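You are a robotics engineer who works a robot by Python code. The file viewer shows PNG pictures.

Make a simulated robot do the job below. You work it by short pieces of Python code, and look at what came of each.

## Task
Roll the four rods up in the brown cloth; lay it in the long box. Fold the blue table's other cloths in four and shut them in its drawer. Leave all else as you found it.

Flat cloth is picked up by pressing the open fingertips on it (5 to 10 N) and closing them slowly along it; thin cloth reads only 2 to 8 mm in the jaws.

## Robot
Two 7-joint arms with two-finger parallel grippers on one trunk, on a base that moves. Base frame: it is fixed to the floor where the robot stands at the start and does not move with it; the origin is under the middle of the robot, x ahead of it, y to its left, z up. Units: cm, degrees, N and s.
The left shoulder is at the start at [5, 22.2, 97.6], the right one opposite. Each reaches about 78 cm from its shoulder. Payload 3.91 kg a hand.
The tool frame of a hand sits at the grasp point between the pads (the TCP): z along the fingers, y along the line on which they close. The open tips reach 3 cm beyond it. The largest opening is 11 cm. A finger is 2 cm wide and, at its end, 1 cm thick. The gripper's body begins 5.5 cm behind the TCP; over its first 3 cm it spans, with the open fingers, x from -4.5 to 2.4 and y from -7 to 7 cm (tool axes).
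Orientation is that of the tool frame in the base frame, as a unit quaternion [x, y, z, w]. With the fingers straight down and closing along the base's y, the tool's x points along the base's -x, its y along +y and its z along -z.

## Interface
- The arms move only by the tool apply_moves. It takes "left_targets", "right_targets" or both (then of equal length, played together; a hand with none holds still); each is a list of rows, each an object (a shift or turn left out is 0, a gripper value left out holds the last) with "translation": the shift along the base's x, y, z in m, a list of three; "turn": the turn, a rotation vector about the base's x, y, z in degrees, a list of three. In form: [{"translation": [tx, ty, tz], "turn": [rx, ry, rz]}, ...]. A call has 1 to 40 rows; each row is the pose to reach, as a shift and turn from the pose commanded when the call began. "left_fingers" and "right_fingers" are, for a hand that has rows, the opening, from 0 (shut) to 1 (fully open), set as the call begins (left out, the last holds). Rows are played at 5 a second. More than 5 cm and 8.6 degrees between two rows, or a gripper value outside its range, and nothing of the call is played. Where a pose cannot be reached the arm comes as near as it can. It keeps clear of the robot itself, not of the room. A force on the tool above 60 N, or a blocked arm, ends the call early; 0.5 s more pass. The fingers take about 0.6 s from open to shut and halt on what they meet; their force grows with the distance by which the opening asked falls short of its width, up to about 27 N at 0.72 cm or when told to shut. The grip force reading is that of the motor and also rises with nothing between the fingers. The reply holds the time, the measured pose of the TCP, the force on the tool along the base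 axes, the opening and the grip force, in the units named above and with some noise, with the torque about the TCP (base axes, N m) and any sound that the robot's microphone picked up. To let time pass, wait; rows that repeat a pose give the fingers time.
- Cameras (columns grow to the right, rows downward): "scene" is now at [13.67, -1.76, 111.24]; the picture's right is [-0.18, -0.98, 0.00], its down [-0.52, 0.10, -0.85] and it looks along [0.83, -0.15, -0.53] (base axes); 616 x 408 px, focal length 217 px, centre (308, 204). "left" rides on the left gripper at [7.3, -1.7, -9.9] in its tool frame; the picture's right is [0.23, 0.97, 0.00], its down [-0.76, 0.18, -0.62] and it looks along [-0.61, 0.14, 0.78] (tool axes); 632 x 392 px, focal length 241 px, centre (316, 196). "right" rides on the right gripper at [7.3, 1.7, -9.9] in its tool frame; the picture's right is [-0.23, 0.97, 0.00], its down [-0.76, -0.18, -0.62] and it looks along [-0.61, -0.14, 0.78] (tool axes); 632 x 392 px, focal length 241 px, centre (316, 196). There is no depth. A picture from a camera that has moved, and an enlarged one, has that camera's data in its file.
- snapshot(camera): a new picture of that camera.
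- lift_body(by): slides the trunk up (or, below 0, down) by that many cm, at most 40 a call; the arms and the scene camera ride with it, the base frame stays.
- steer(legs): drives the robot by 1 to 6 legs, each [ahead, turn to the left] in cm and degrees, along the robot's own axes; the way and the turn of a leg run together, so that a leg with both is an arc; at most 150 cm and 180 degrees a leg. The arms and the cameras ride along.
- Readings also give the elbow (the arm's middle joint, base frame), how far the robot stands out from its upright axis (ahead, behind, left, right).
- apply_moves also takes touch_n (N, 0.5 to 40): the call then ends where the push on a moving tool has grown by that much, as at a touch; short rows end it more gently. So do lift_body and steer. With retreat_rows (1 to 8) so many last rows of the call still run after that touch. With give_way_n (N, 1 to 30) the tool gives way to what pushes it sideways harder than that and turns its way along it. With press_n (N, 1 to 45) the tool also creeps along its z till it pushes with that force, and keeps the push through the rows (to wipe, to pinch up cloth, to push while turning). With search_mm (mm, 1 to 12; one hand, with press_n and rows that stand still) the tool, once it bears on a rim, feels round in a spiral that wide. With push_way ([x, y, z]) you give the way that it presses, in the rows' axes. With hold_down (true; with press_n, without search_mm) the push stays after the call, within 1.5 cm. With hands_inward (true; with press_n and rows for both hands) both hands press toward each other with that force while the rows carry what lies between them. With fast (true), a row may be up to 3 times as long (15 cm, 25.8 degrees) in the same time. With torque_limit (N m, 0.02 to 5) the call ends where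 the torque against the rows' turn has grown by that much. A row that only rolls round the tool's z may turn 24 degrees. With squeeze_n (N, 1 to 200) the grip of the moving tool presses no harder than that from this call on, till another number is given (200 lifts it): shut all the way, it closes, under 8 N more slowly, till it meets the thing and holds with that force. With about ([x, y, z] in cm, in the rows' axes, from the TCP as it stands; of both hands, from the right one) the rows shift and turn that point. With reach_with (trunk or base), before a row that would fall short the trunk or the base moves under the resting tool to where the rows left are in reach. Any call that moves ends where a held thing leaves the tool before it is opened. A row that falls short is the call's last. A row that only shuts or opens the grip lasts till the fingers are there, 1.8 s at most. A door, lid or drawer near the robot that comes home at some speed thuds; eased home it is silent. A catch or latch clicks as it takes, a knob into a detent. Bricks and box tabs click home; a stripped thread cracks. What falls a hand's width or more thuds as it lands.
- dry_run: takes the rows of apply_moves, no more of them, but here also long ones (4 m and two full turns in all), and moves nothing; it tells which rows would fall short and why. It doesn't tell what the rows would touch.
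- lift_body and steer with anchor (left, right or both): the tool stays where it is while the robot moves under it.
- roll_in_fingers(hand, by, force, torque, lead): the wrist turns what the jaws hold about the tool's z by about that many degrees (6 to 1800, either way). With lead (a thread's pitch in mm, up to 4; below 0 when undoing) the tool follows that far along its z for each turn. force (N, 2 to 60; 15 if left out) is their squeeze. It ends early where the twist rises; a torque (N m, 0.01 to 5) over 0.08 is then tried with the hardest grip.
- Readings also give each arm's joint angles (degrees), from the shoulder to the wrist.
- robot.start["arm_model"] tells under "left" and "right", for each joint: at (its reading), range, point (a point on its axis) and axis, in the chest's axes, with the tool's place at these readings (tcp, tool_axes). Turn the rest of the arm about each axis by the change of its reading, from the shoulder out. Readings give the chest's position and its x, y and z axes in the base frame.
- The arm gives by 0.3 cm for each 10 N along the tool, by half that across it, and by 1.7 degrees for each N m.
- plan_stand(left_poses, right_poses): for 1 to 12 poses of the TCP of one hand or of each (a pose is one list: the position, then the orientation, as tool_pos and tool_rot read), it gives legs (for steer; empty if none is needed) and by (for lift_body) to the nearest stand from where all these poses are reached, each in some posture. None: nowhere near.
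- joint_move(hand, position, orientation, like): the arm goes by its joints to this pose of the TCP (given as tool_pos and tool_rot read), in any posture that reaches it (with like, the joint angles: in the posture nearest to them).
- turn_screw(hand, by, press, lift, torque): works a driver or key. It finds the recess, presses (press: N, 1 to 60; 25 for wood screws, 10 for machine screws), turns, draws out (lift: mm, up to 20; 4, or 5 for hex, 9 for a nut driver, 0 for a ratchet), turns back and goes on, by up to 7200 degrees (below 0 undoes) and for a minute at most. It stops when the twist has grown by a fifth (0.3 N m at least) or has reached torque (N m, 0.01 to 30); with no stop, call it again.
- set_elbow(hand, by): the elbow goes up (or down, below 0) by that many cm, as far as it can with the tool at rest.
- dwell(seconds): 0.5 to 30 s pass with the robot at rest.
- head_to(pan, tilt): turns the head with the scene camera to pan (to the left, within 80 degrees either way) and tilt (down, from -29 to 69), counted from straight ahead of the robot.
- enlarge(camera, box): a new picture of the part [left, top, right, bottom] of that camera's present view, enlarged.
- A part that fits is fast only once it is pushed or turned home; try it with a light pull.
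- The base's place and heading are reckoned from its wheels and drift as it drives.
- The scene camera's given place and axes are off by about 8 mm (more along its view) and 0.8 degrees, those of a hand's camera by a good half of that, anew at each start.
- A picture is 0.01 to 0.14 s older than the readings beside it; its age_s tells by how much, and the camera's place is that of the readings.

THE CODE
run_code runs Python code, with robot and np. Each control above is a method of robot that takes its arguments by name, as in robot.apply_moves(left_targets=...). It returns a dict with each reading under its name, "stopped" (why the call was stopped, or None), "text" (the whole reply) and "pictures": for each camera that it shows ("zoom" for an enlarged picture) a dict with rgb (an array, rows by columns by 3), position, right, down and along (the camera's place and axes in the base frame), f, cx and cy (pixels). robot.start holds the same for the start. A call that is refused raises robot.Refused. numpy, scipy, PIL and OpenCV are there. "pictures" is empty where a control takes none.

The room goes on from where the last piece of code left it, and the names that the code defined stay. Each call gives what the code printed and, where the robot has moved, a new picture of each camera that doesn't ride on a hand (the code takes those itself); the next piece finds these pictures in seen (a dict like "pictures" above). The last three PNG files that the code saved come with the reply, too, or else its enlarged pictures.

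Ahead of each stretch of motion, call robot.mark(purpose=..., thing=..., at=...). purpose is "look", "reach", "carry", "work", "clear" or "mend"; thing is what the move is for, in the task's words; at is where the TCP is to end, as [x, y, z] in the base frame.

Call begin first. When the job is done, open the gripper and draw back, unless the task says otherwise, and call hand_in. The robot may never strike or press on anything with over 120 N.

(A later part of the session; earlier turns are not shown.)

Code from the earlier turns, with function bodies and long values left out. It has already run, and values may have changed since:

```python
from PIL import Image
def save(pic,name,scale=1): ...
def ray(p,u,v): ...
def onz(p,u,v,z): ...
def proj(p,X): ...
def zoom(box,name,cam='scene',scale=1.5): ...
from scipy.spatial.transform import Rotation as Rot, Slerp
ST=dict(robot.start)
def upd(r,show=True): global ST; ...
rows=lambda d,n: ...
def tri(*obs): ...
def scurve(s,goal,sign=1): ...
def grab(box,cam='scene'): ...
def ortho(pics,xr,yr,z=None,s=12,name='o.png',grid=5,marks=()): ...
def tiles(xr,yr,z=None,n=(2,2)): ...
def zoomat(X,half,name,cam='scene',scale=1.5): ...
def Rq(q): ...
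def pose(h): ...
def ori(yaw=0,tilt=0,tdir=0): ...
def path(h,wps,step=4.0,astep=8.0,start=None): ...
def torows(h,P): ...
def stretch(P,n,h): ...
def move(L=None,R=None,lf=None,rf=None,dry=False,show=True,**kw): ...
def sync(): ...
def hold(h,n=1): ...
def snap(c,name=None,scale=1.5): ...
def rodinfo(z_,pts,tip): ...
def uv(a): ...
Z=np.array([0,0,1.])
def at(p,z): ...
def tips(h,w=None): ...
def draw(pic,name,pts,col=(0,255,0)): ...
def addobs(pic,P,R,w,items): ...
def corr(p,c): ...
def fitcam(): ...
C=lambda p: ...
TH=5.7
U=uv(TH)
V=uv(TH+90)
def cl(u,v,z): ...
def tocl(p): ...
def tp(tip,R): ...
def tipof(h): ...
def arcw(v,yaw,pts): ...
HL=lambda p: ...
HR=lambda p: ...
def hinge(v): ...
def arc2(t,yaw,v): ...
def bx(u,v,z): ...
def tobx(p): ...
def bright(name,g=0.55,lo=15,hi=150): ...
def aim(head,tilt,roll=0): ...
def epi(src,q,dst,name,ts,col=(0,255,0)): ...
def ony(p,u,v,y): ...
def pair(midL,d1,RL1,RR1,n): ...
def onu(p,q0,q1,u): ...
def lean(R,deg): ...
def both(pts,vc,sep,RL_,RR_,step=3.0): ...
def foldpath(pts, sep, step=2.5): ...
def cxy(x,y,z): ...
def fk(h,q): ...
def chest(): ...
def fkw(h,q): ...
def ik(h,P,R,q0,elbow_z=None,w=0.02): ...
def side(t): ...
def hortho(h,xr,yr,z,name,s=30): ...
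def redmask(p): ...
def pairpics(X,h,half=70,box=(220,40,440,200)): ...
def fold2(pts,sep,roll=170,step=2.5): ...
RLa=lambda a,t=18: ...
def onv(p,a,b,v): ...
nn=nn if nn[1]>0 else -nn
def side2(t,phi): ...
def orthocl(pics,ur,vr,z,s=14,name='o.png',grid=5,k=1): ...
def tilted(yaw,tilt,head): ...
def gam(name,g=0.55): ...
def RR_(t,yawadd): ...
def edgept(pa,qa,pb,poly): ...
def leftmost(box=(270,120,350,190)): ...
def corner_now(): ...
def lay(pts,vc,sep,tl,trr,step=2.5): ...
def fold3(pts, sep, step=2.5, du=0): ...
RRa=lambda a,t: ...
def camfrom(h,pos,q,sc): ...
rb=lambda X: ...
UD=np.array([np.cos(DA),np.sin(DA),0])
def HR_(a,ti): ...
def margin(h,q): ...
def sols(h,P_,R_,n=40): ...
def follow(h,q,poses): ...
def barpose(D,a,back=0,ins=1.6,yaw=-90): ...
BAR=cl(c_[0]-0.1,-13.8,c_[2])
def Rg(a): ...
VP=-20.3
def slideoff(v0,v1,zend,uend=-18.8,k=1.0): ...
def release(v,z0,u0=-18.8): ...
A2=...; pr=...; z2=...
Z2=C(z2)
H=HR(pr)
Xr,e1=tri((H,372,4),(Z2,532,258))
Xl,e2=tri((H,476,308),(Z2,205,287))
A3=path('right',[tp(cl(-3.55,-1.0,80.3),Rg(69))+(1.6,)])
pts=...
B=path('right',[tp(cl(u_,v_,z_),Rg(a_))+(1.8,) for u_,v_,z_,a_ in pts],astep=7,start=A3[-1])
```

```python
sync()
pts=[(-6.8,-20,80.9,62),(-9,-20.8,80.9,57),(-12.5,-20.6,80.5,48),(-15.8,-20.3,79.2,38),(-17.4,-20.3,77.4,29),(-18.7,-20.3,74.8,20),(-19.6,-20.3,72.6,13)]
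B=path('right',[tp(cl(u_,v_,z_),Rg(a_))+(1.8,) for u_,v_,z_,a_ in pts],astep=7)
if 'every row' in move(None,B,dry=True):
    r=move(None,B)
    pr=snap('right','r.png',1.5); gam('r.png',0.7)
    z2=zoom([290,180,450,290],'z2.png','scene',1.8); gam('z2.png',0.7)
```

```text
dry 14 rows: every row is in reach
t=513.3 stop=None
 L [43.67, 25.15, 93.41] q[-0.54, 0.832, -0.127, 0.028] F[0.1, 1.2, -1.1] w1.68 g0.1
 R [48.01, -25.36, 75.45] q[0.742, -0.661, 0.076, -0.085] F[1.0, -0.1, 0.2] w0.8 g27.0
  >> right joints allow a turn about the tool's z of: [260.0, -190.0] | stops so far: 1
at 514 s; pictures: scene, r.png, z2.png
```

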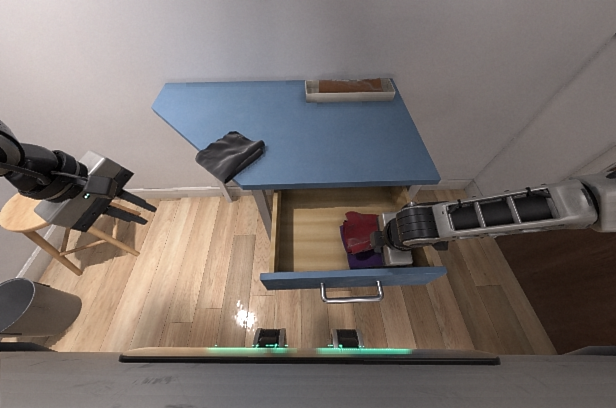

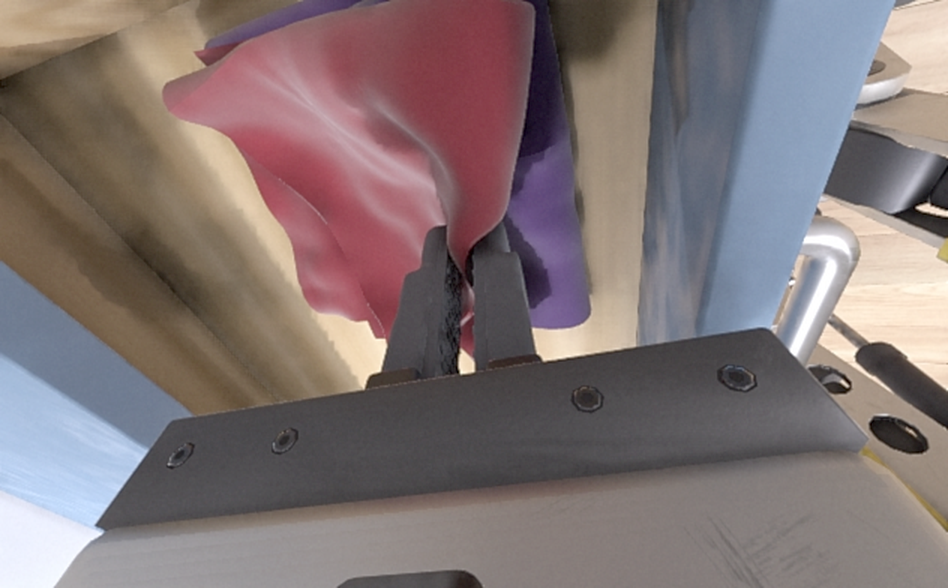

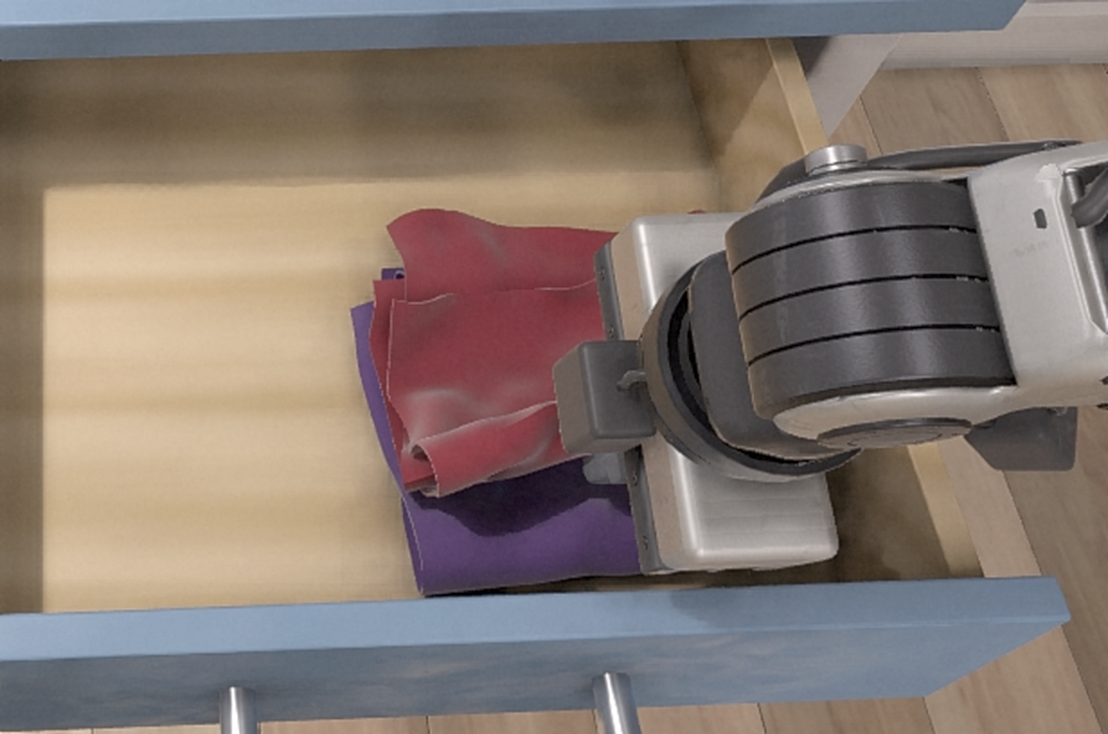

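```python
sync()
pl=snap('left','l.png',1.5); gam('l.png',0.6)
z3=zoom([185,120,285,195],'z3.png','scene',1.6); gam('z3.png',0.55)
HD=-44.4
def Lg(hd,a,yaw=90):
    h=np.radians(TH+hd); ax=np.array([-np.sin(h),np.cos(h),0]); return Rot.from_rotvec(-ax*np.radians(a))*ori(TH+hd+yaw)
G=np.array([3.9,24.0])
def blackpath(G,yaw,a1=45):
    pre=G+nn*7.5
    A=path('left',[tp(cl(*(pre+[-3,0]),84),Lg(HD,45,yaw))+(3.5,),tp(cl(*pre,81.2),Lg(HD,64,yaw))+(3,)],astep=8) if yaw==90 else [tp(cl(*pre,81.2),Lg(HD,64,yaw))]
    A2=path('left',[tp(cl(*G,80.35),Lg(HD,69,yaw))+(1.6,)],start=A[-1])
    pts=[(G[0]-0.5,G[1]-0.5,82.3,HD,58),(0.5,13,82.5,-22,a1),(-2.5,2,82.5,-3,a1),(-5,-1.5,82,0.85,a1),(-9,-2.6,81.2,0.85,a1),(-13.5,-2.4,80.4,0.85,a1-3),(-16.8,-2.3,78.7,0.85,34),(-18.3,-2.3,76.4,0.85,25),(-19.3,-2.3,73.4,0.85,15),(-19.8,-2.3,70.9,0.85,7)]
    B=path('left',[tp(cl(u_,v_,z_),Lg(h_,a_,yaw))+(2.0,) for u_,v_,z_,h_,a_ in pts],astep=7,start=A2[-1])
    return A,A2,B
A,A2,B=blackpath(G,90); print(len(A),len(A2),len(B))
t=move(A[::2]+[A[-1]]+A2[-1:]+B,dry=True)
```

```text
8 5 32
dry 38 rows: every row is in reach
at 514 s; pictures: scene, l.png, z3.png
```

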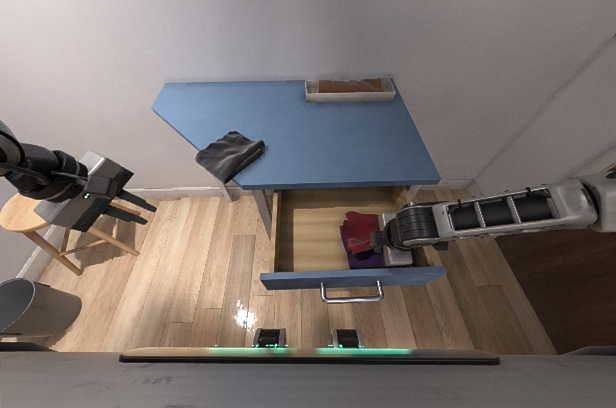

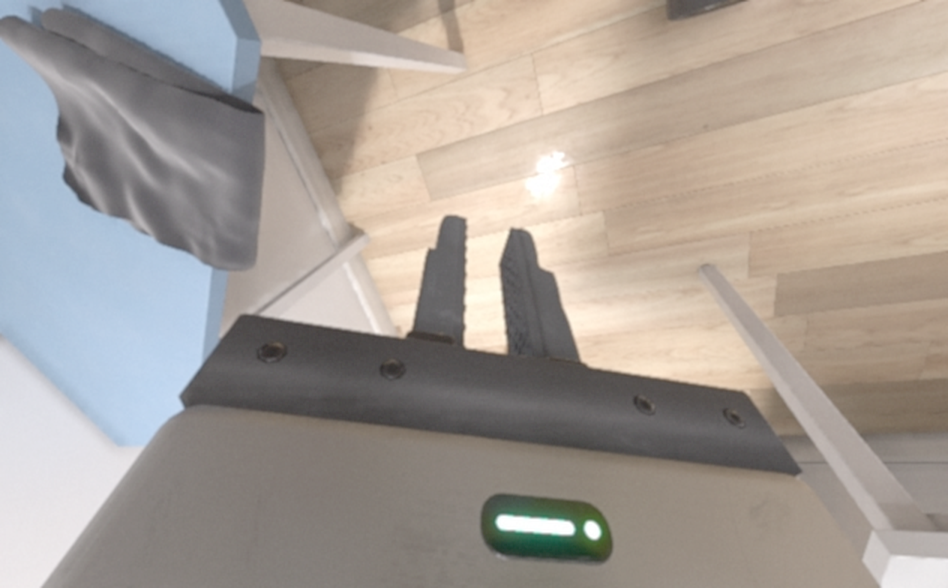

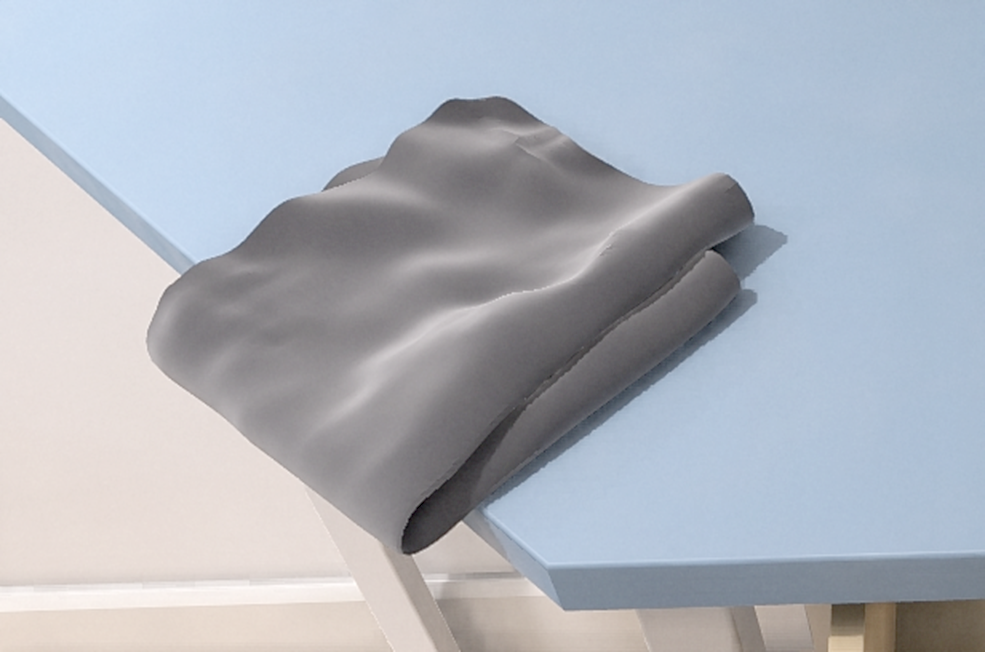

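```python
Z3=C(z3); H=HL(pl)
Xa,e1=tri((H,263,112),(Z3,403,545)); Xb,e2=tri((H,250,267),(Z3,150,345)); print(tocl(Xa),e1,tocl(Xb),e2)
ea,eb=tocl(onz(Z3,549,566,80)),tocl(onz(Z3,0,95,80)); print('edge',ea,eb,[tocl(onz(H,*q,80)) for q in [(237,38),(213,275),(205,340)]])
mid=tocl((Xa+Xb)/2)[:2]; dd=(eb-ea)[:2]/np.linalg.norm((eb-ea)[:2]); nn=np.array([-dd[1],dd[0]]); off=(mid-ea[:2])@nn; print(mid,off,nn)
G=mid-nn*(off-0.5); print(G)
A,A2,B=blackpath(G,90)
RBk=path('right',[tp(cl(u_,v_,z_),Rg(a_))+(1.6,) for u_,v_,z_,a_ in release(-20.3,72.4,-19.6)[:3]]+[tp(cl(-24,-22,81),Rg(6))+(2.8,),tp(cl(-26,-26,85),Rg(3))+(3,)])
print(len(A),len(RBk))
if 'every row' in move(A,RBk,dry=True):
    robot.mark(purpose='clear',thing='red cloth',at=[float(x) for x in RBk[-1][0]])
    r=move(A,RBk,lf=0.62,rf=0.28)
    print(ST['left_joint angles'])
    pl=snap('left','l.png',1.5); gam('l.png',0.6)
    pr=snap('right','r.png',1.3); gam('r.png',0.7)
    z2=zoom([250,180,450,290],'z2.png','scene',1.8); gam('z2.png',0.7)
```

```text
[-2.72 21.1  80.19] 0.03 [ 6.72 31.7  79.87] 0.06
edge [-3.5  16.39 80.  ] [20.3  40.92 80.  ] [array([-3.32, 16.87, 80.  ]), array([11.3 , 31.64, 80.  ]), array([18.36, 38.53, 80.  ])]
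[ 2.  26.4] 3.0230523970202294 [-0.7177054   0.69634686]
[ 3.81080834 24.64308038]
8 9
dry 9 rows: every row is in reach
t=516.3 stop=None
 L [59.57, 28.23, 82.46] q[-0.367, 0.766, -0.476, 0.227] F[-0.9, 1.0, 1.4] w6.8 g0.0
 R [42.69, -31.53, 88.07] q[0.747, -0.664, 0.016, -0.024] F[0.8, 2.3, 0.0] w3.08 g0.2
  >> left joints allow a turn about the tool's z of: [0.0, -360.0] | right joints allow a turn about the tool's z of: [190.0, -160.0] | stops so far: 1
[5.4, 53.9, -19.6, 80.5, -57.4, 37.7, -172.1]
at 516 s; pictures: scene, l.png, r.png, z2.png
```

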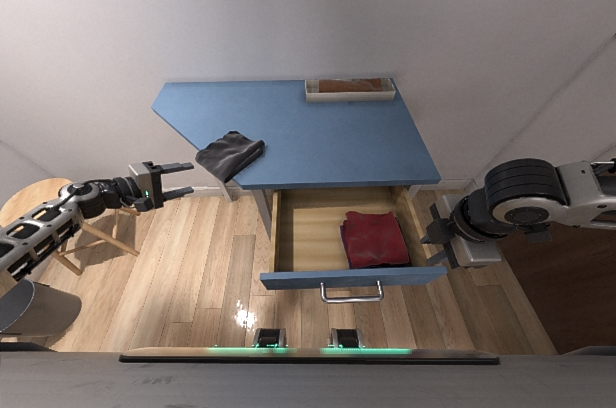

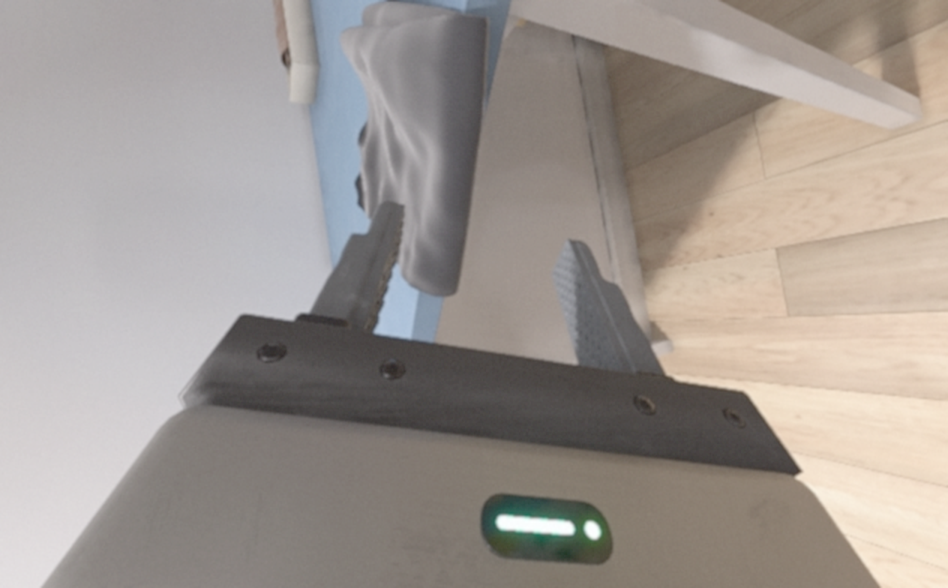

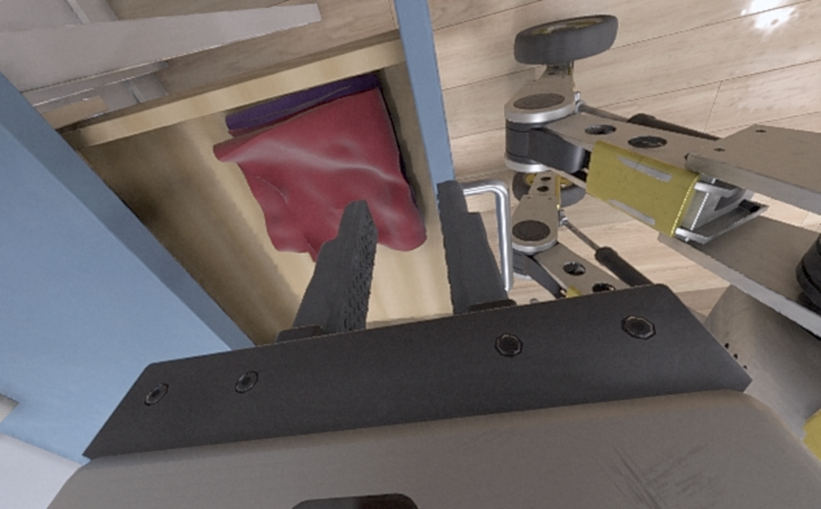

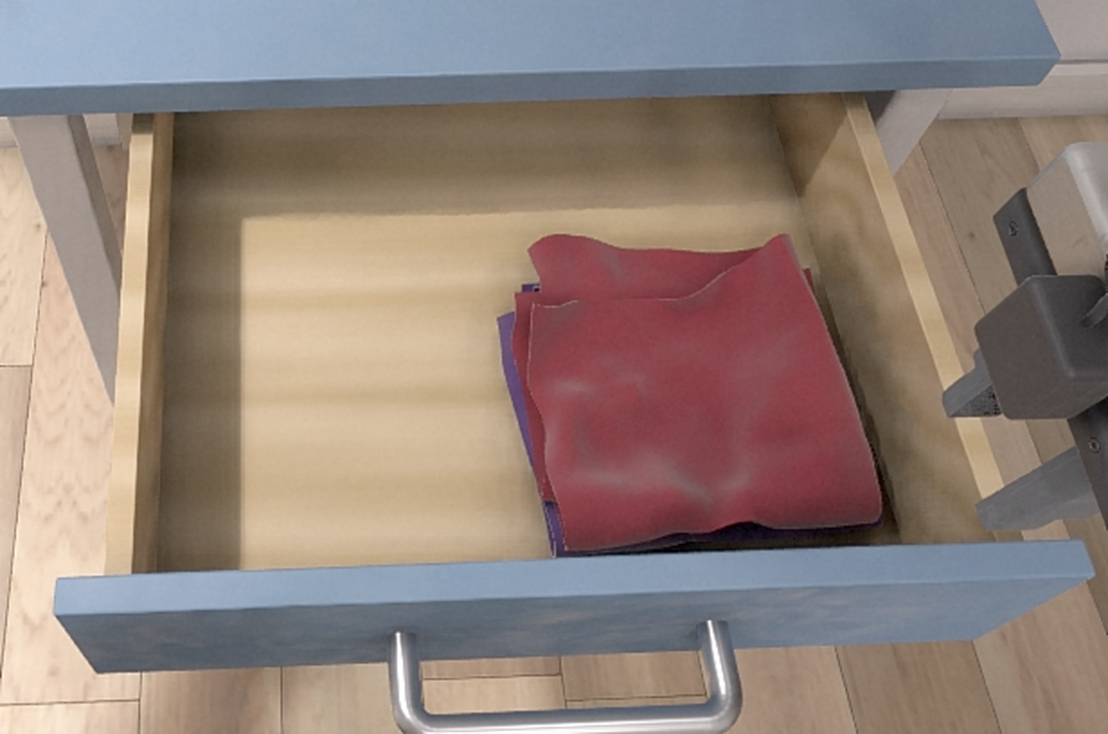

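```python
sync()
A2=path('left',[tp(cl(*G,80.3),Lg(HD,68))+(1.6,)])
_,_,B=blackpath(G,90)
print(len(A2),len(B)); t=move(A2+B,dry=True)
H=HL(pl); print('spine bottom',[ (tocl(X)) for X in [ (lambda o,d_: o+d_*((ea[:2]@nn+2.6)-tocl(o)[:2]@nn)/(np.array([d_@U,d_@V])@nn))(*ray(H,*q)) for q in [(487,20),(475,160),(457,290)]]])
```

```text
5 33
dry 38 rows: every row is in reach
spine bottom [array([-2.39, 21.28, 80.34]), array([ 1.51, 25.3 , 79.52]), array([ 7.49, 31.46, 78.76])]
at 516 s; pictures: scene
```

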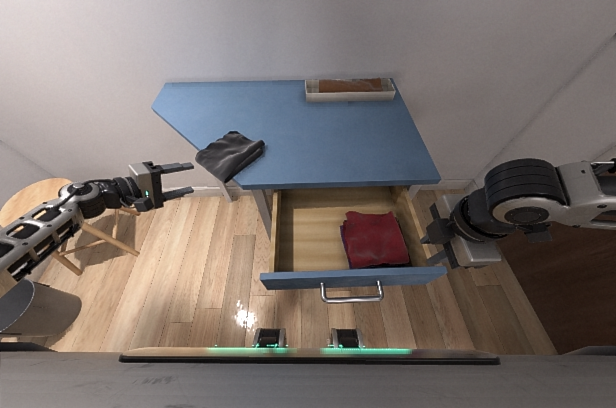

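```python
robot.mark(purpose='reach',thing='black cloth',at=[float(x) for x in A2[-1][0]])
r=move(A2,show=False); print(r['stopped'],ST['left_force'],tocl(tipof('left')))
r=move(hold('left',1),lf=0.0)
zl=zoom([220,30,440,230],'zl.png','left',1.3); gam('zl.png',0.55)
print(ST['left_joint angles'])
if 0.4<ST['left_width']<1.8 and ST['left_grip_force']>20:
    sync()
    pts=[(G[0]-0.5,G[1]-0.5,82.3,HD,58),(0.5,13,82.5,-22,45),(-2.5,2,82.5,-3,45),(-5,-1.5,82,0.85,45)]
    B1=path('left',[tp(cl(u_,v_,z_),Lg(h_,a_))+(1.9,) for u_,v_,z_,h_,a_ in pts],astep=7)
    if 'every row' in move(B1,dry=True):
        robot.mark(purpose='carry',thing='black cloth',at=[float(x) for x in B[-1][0]])
        r=move(B1); print(ST['left_joint angles'],ST['left_elbow'])
        z1=zoom([230,115,390,225],'z1.png','scene',1.6); gam('z1.png',0.55)
        pl=snap('left','l.png',1.3); gam('l.png',0.6)
```

```text
None [-0.1, 1.5, 0.7] [ 3.83 24.53 80.33]
t=518.5 stop=None
 L [65.34, 23.43, 81.48] q[-0.357, 0.747, -0.506, 0.244] F[0.0, 1.0, 1.0] w0.44 g27.4
 R [42.67, -31.53, 88.05] q[0.746, -0.665, 0.016, -0.023] F[0.9, 1.3, 0.7] w3.08 g0.1
  >> left joints allow a turn about the tool's z of: [0.0, -360.0] | stops so far: 1
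[15.6, 40.1, -20.8, 70.9, -65.7, 39.3, -172.9]
dry 19 rows: every row is in reach
t=523.1 stop=None
 L [59.16, -5.27, 84.1] q[0.69, -0.615, 0.252, -0.286] F[2.5, 2.1, 1.4] w0.44 g26.9
 R [42.67, -31.52, 88.04] q[0.746, -0.665, 0.016, -0.023] F[1.4, -0.1, 0.7] w3.08 g0.0
  >> left joints allow a turn about the tool's z of: [220.0, -160.0] | stops so far: 1
[66.4, 14.5, -104.4, 100.2, -162.0, 83.2, 13.5] [43.2, 20.7, 105.7]
at 523 s; pictures: scene, zl.png, z1.png, l.png
```

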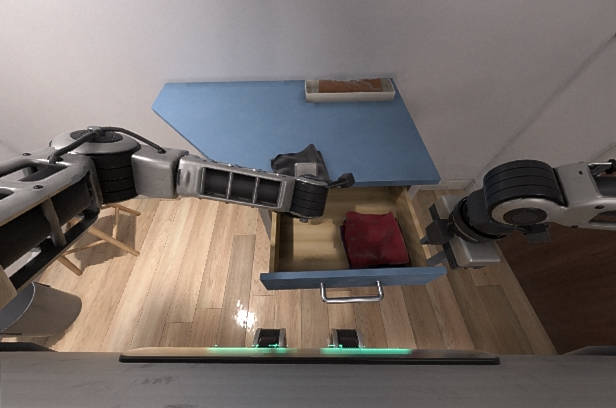

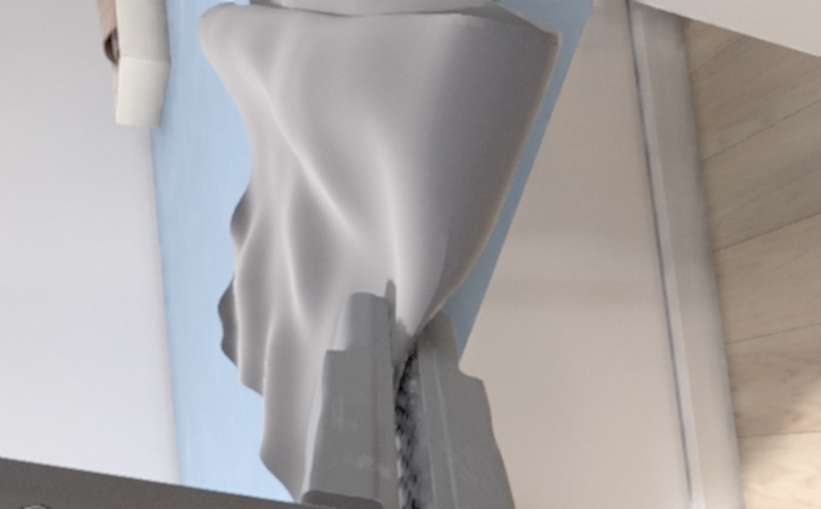

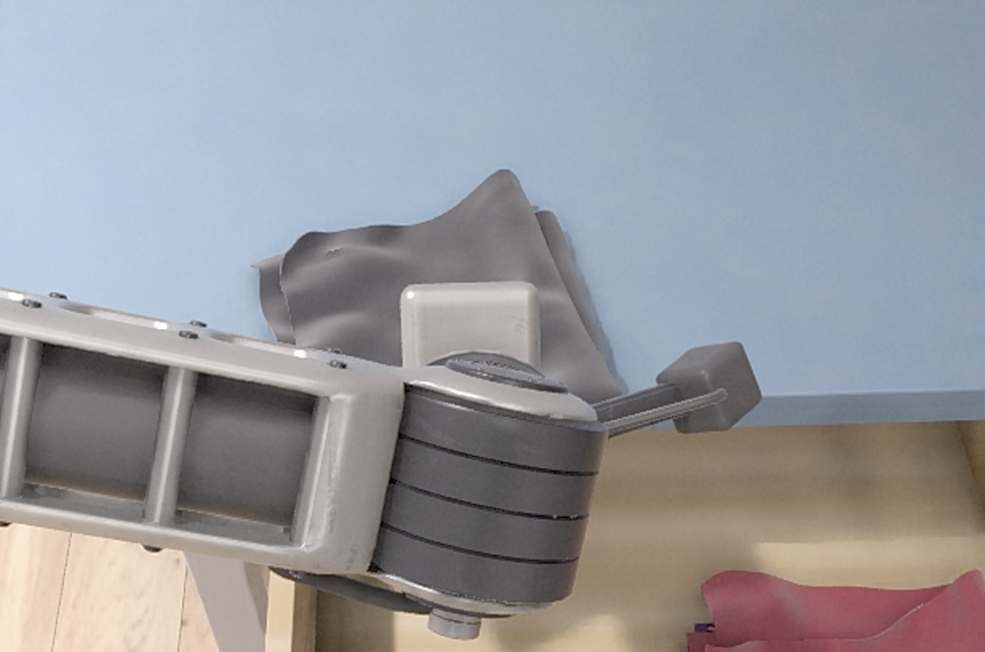

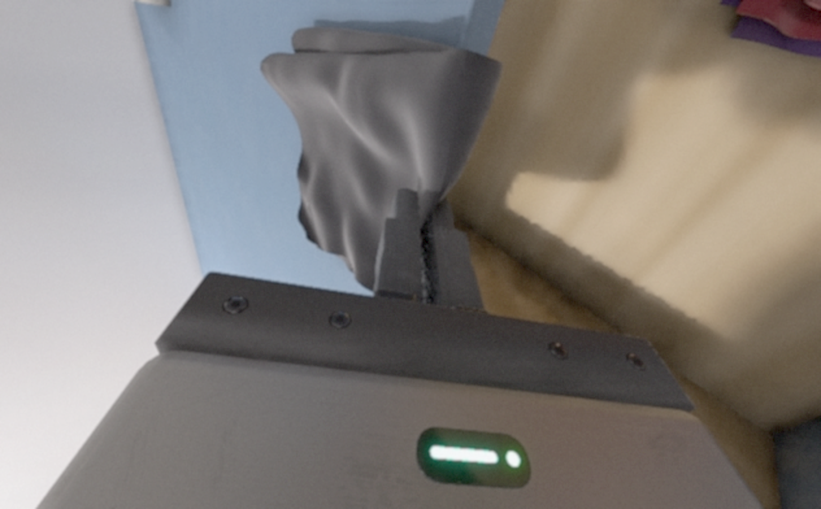

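```python
Z1=C(z1); H=HL(pl)
for q in [(252,266),(295,240),(503,170),(548,212),(622,392)]: print(q,tocl(onz(Z1,*q,80.8)))
print(tocl(onz(H,500,65,81.5)),tocl(tipof('left')))
Z2=C(z2); print('stack left',[tocl(onz(Z2,*q,69.5)) for q in [(498,318),(520,430),(552,555)]])
```

```text
(252, 266) [ 5.19  9.15 80.8 ]
(295, 240) [ 6.97  7.1  80.8 ]
(503, 170) [11.91 -3.65 80.8 ]
(548, 212) [ 8.67 -5.86 80.8 ]
(622, 392) [-3.4  -8.66 80.8 ]
[-6.01 -7.67 81.5 ] [-5.06 -1.42 81.97]
stack left [array([-11.6 , -11.37,  69.5 ]), array([-18.01, -11.81,  69.5 ]), array([-24.41, -12.61,  69.5 ])]
at 523 s; pictures: none, as the robot has not moved
```

```python
sync()
pts=[(-7.5,-3.4,81.4,-5,44),(-10.5,-4.0,80.9,-8,43),(-13.5,-3.9,80.3,-7,40),(-16.3,-3.5,78.6,-5,33),(-17.8,-3.2,76.3,-3,25),(-18.9,-3.0,73.4,-1,15),(-19.5,-3.0,70.9,0,7)]
B2=path('left',[tp(cl(u_,v_,z_),Lg(h_,a_))+(1.8,) for u_,v_,z_,h_,a_ in pts],astep=7)
if 'every row' in move(B2,dry=True):
    r=move(B2); print(ST['left_joint angles'],ST['left_elbow'])
    z2=zoom([250,180,450,290],'z2.png','scene',1.8); gam('z2.png',0.55)
    pl=snap('left','l.png',1.5); gam('l.png',0.6)
    pr=snap('right','r.png',1.3); gam('r.png',0.6)
```

```text
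dry 14 rows: every row is in reach
t=526.3 stop=None
 L [46.74, -8.04, 73.88] q[0.742, -0.668, 0.045, -0.046] F[-0.2, 0.5, 1.1] w0.4 g26.7
 R [42.67, -31.52, 88.05] q[0.746, -0.665, 0.016, -0.023] F[1.9, 0.2, -0.2] w3.08 g0.1
  >> left joints allow a turn about the tool's z of: [200.0, -190.0] | stops so far: 1
[59.7, 11.0, -106.3, 93.9, -130.5, 72.9, 6.8] [41.9, 18.9, 102.4]
at 527 s; pictures: scene, z2.png, l.png, r.png
```

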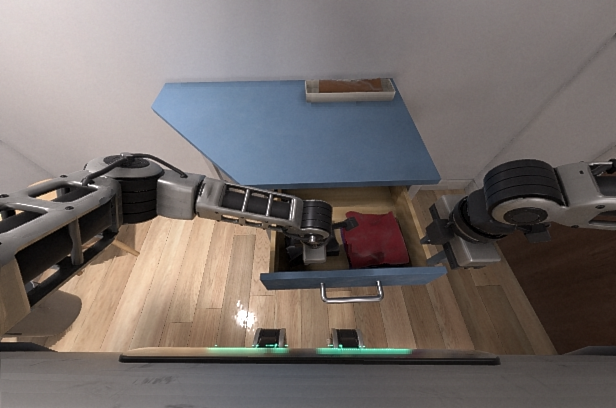

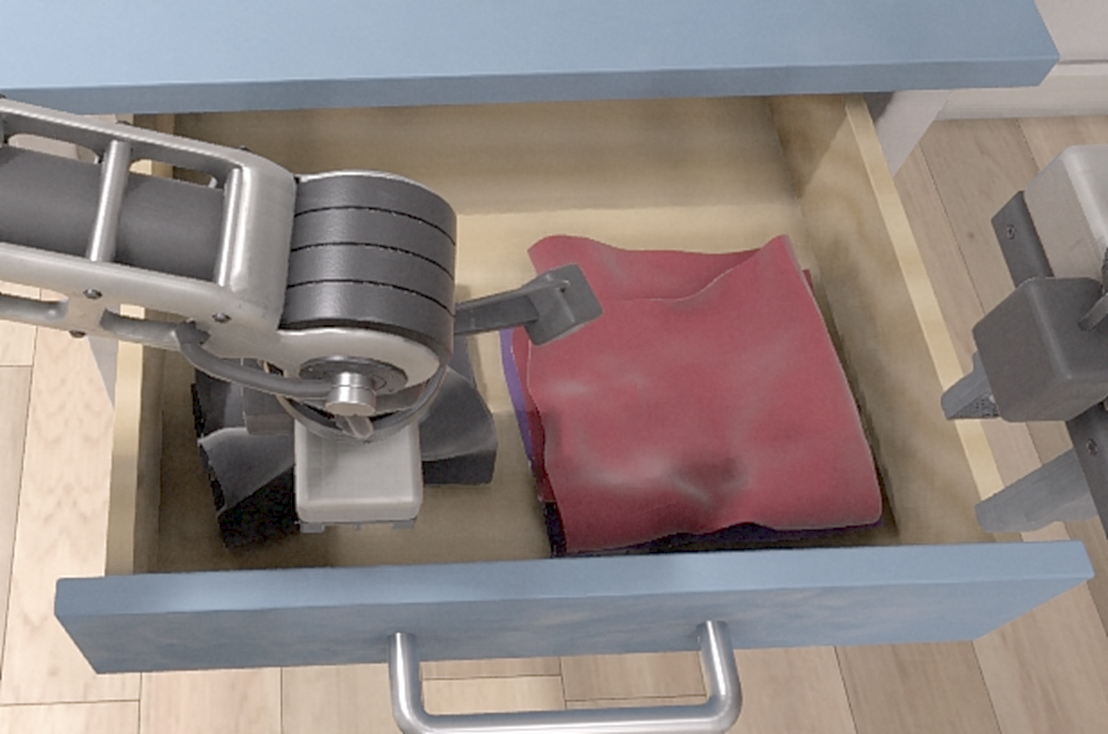

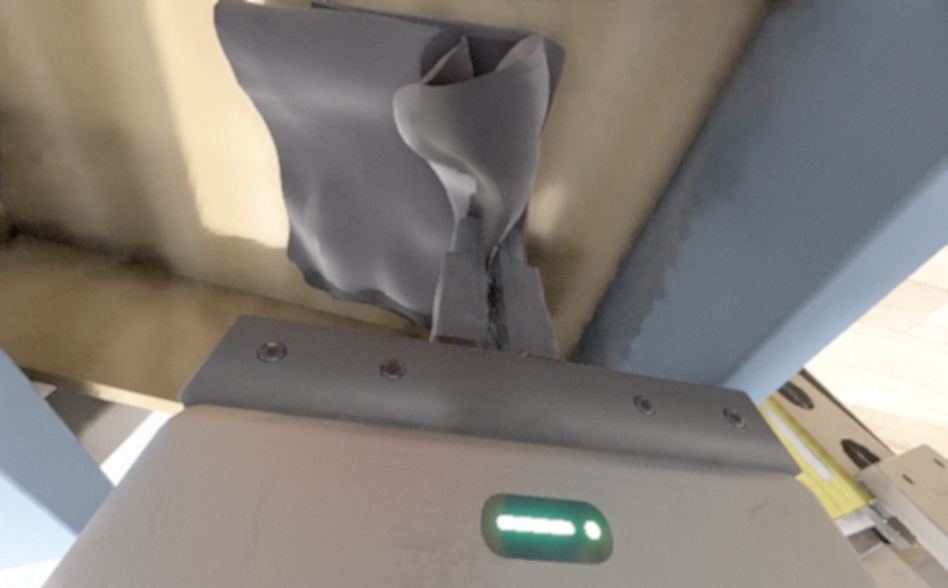

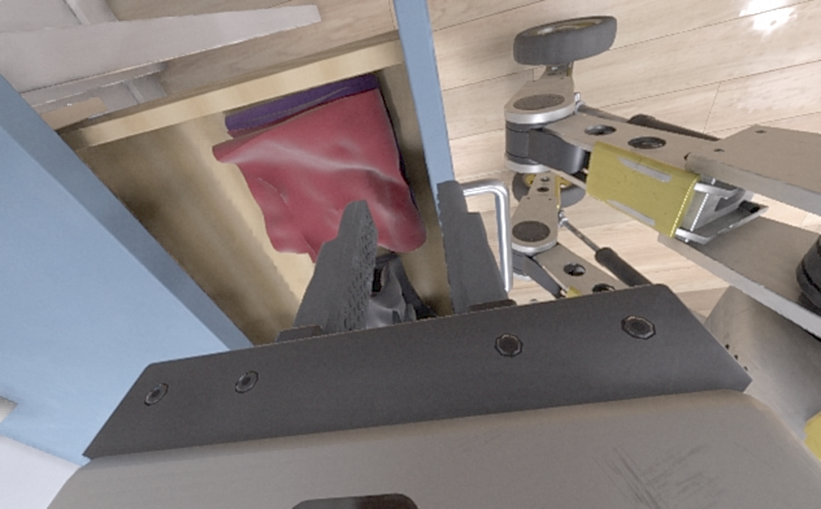

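```python
sync()
pts=[(-20.5,-3,70.7,5),(-22,-3,71.7,3),(-22.7,-3,74.6,3),(-21.5,-1,81,6),(-17,10,88,6),(-13,22,90,6)]
B3=path('left',[tp(cl(u_,v_,z_),Lg(0 if i<4 else -10*(i-3),a_))+(1.6 if i<3 else 3.3,) for i,(u_,v_,z_,a_) in enumerate(pts)])
if 'every row' in move(B3,dry=True):
    robot.mark(purpose='clear',thing='black cloth',at=[float(x) for x in B3[-1][0]])
    r=move(B3,lf=0.28); print(ST['left_joint angles'])
    z2=zoom([255,180,435,300],'z2.png','scene',2.0); gam('z2.png',0.6)
    T=tiles((36,68),(-38,8),z=69); orthocl([C(t) for t in T],(-30,0),(-34,10),69.3,24); gam('o.png',0.55)
```

```text
dry 17 rows: every row is in reach
t=530.5 stop=None
 L [50.71, 17.58, 93.01] q[-0.613, 0.788, -0.04, 0.031] F[-0.2, 1.0, -1.1] w3.12 g0.1
 R [42.67, -31.53, 88.05] q[0.746, -0.665, 0.016, -0.023] F[1.2, 1.3, -0.1] w3.08 g0.1
  >> left joints allow a turn about the tool's z of: [120.0, -220.0] | stops so far: 1
[82.6, 62.9, -93.6, 120.0, -101.8, 78.4, -49.8]
at 530 s; pictures: scene, z2.png, o.png
```

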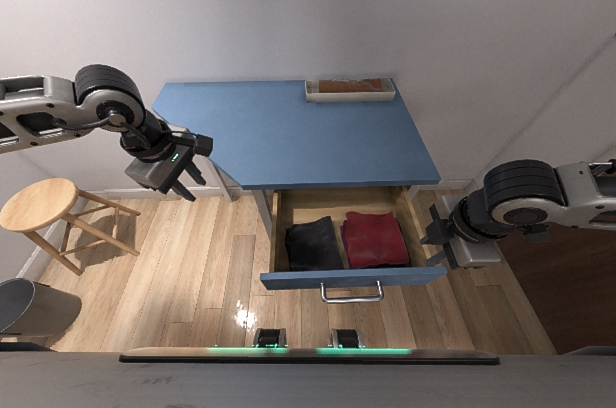

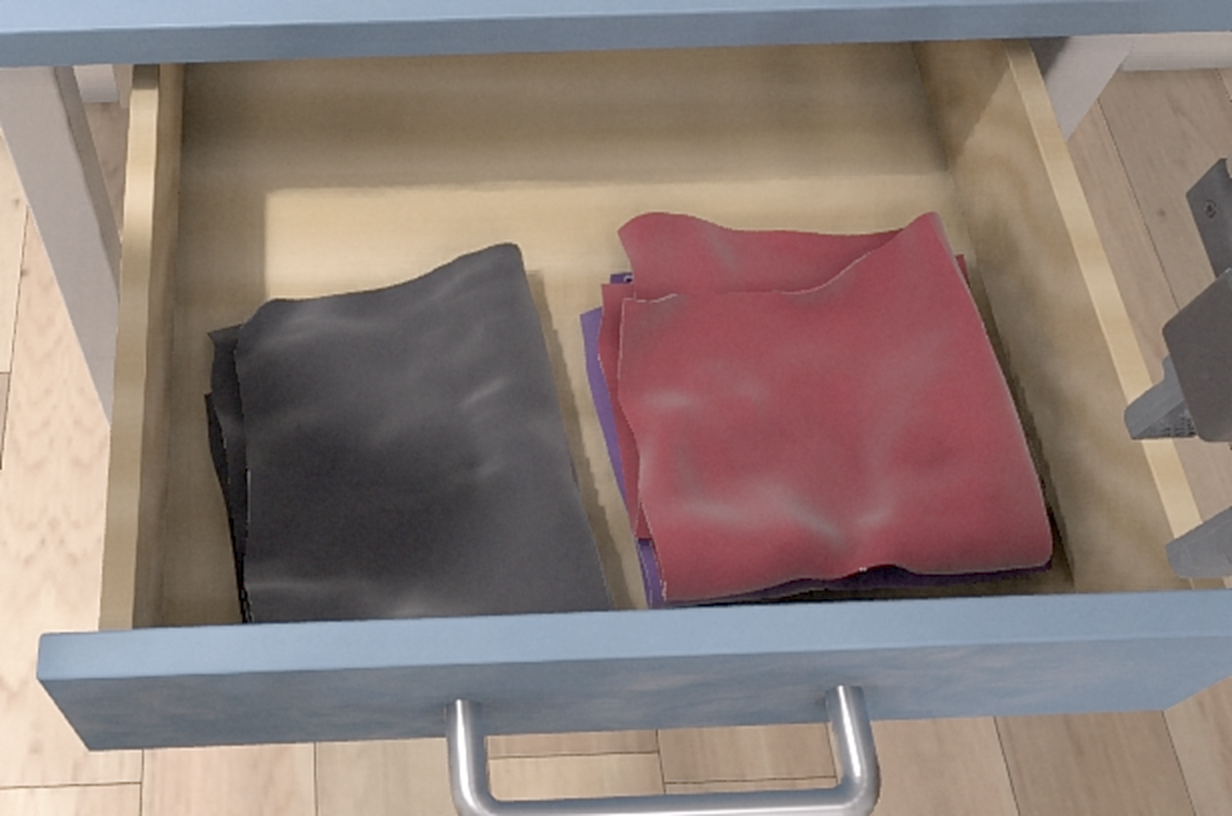

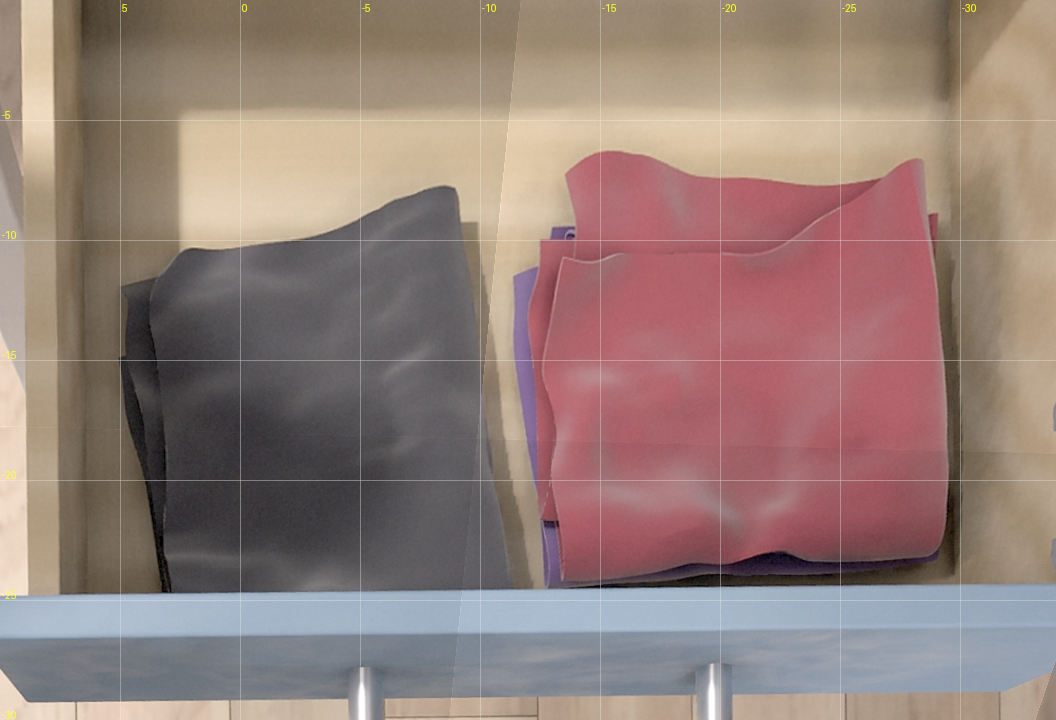

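```python
S=C(snap('scene')); zh=zoom([305,270,400,315],'zh.png','scene',1.3); ZH=C(zh)
im=np.asarray(Image.open('zh.png').convert('L')).astype(float)
H=HR(pr); print('bar by right cam',tocl(onz(H,505,195,71.55)),tocl(onz(H,508,285,71.55)))
print(tocl(onz(S,352,299.5,71.55)), 'bar at D=26.5:',tocl(BAR-26.5*UD))
sync()
D0=26.25
A=path('right',[tp(cl(-29.5,-19,80.5),Rg(-1))+(3,),barpose(D0,-1,5,yaw=90)+(2.5,)])
A2=path('right',[barpose(D0,0,0,yaw=90)+(1.7,)],start=A[-1])
Pl=path('right',[barpose(21,12,yaw=90)+(1.6,),barpose(12,36,yaw=90)+(2,),barpose(5,54,yaw=90)+(1.8,),barpose(1.2,58,yaw=90)+(1.3,)],start=A2[-1])
if 'every row' in move(None,A+A2+Pl,dry=True):
    robot.mark(purpose='reach',thing='drawer',at=[float(x) for x in A2[-1][0]])
    r=move(None,A[:3],rf=0.3,show=False); pr=snap('right','r0.png',1.5); gam('r0.png',0.55)
    r=move(None,A[3:]); pr=snap('right','r.png',1.5); gam('r.png',0.6)
```

```text
bar by right cam [-32.68 -17.85  71.55] [-32.75  -5.94  71.55]
[-32.31 -11.86  71.55] bar at D=26.5: [-32.37 -14.19  71.5 ]
dry 26 rows: every row is in reach
t=532.9 stop=stopped in row 4 (right hand): the force on the tool passed its limit at 89 N (the readings are from after the stop); the commanded pose is now the measured one
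 L [50.64, 17.52, 93.02] q[-0.613, 0.788, -0.039, 0.032] F[0.1, 0.3, -1.7] w3.12 g0.1
 R [36.95, -21.83, 80.18] q[0.738, -0.675, 0.024, 0.001] F[2.6, -0.2, 5.7] w3.44 g1.1
  >> right joints allow a turn about the tool's z of: [230.0, -200.0] | stops so far: 2, the hardest at 89 N | stopped in row 4 (right hand): the force on the tool passed its limit at 89 N (the readings are from after the stop); the commanded pose is now the measured one
at 533 s; hardest force stop 89 N; pictures: scene, zh.png, r0.png, r.png
```

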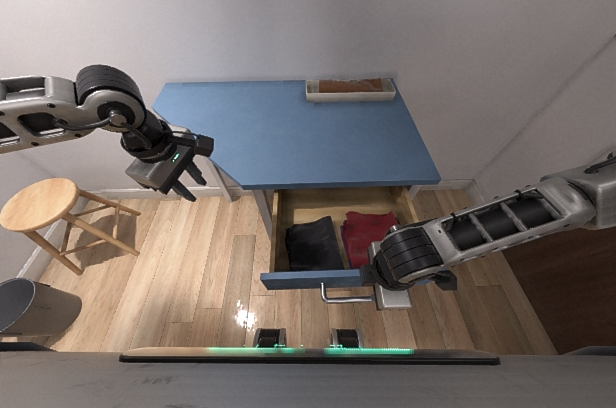

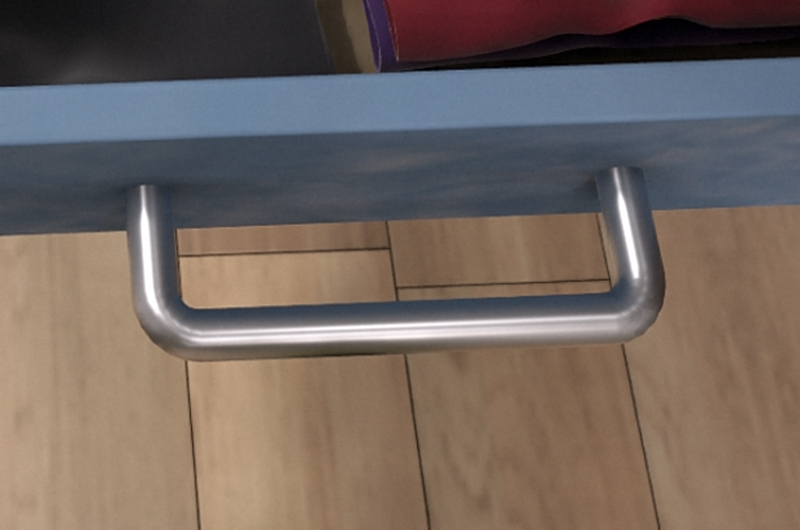

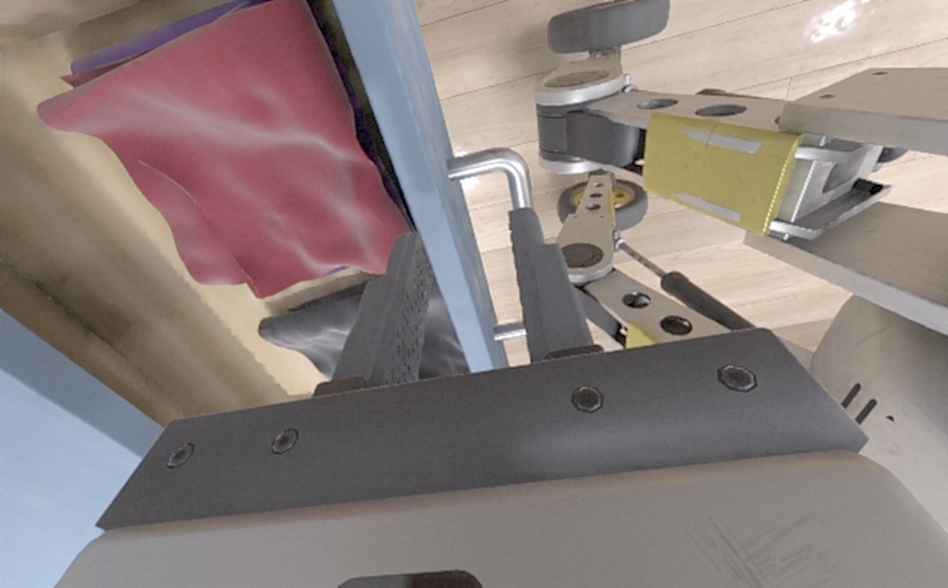

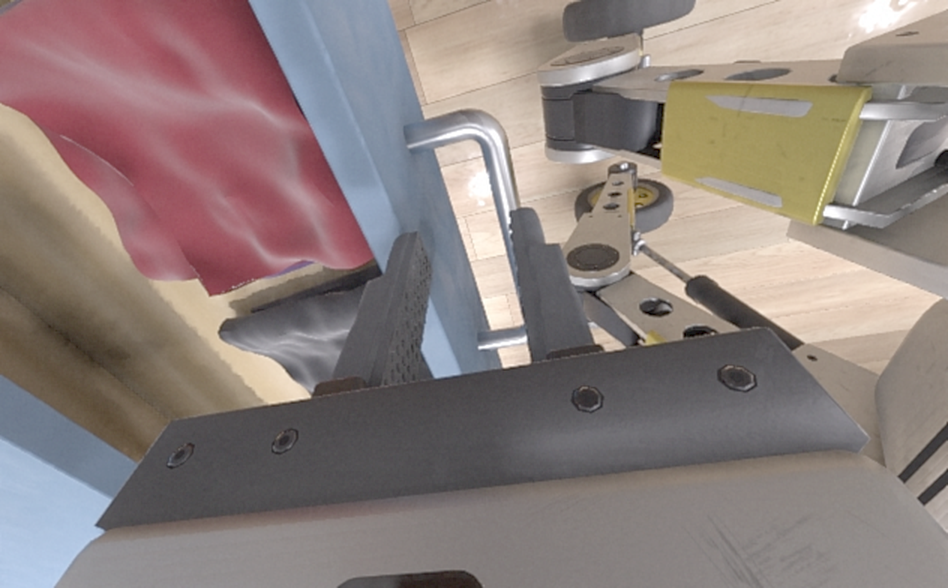

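```python
sync(); t0=tipof('right'); print(tocl(t0))
zh=zoom([305,270,400,315],'zh.png','scene',1.3); ZH=C(zh)
print('bar',tocl(onz(ZH,300,331,71.55)),'face top outer',tocl(onz(ZH,150,141,77.1)))
H=HR(pr); print('bar by hand',tocl(onz(H,497,145,71.55)),tocl(onz(H,510,205,71.55)))
ub=tocl(onz(ZH,300,331,71.55))[0]
BARo=cl(ub,-13.9,71.5); print(tocl(BARo))
A=path('right',[tp(t0+0.9*Z-0.3*UD,Rg(0))+(1,),tp(BARo+6.6*Z,Rg(0))+(1.3,)])
if 'every row' in move(None,A,dry=True):
    robot.mark(purpose='mend',thing='drawer',at=[float(x) for x in A[-1][0]])
    r=move(None,A); print(tocl(tipof('right')))
    pr=snap('right','r.png',1.5); gam('r.png',0.6)
```

```text
[-30.82 -15.85  77.18]
bar [-32.43  -9.08  71.55] face top outer [-28.52  -4.77  77.1 ]
bar by hand [-32.44 -17.82  71.55] [-32.51 -14.6   71.55]
[-32.43 -13.9   71.5 ]
dry 3 rows: every row is in reach
t=534.0 stop=None
 L [50.78, 17.37, 93.04] q[-0.613, 0.788, -0.039, 0.032] F[0.1, 0.5, -1.7] w3.12 g0.1
 R [35.2, -20.29, 81.07] q[0.745, -0.667, -0.001, 0.005] F[1.4, 0.7, 1.4] w3.36 g0.1
  >> right joints allow a turn about the tool's z of: [220.0, -210.0] | stops so far: 2, the hardest at 89 N
[-32.53 -14.05  78.07]
at 534 s; pictures: scene, zh.png, r.png
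```

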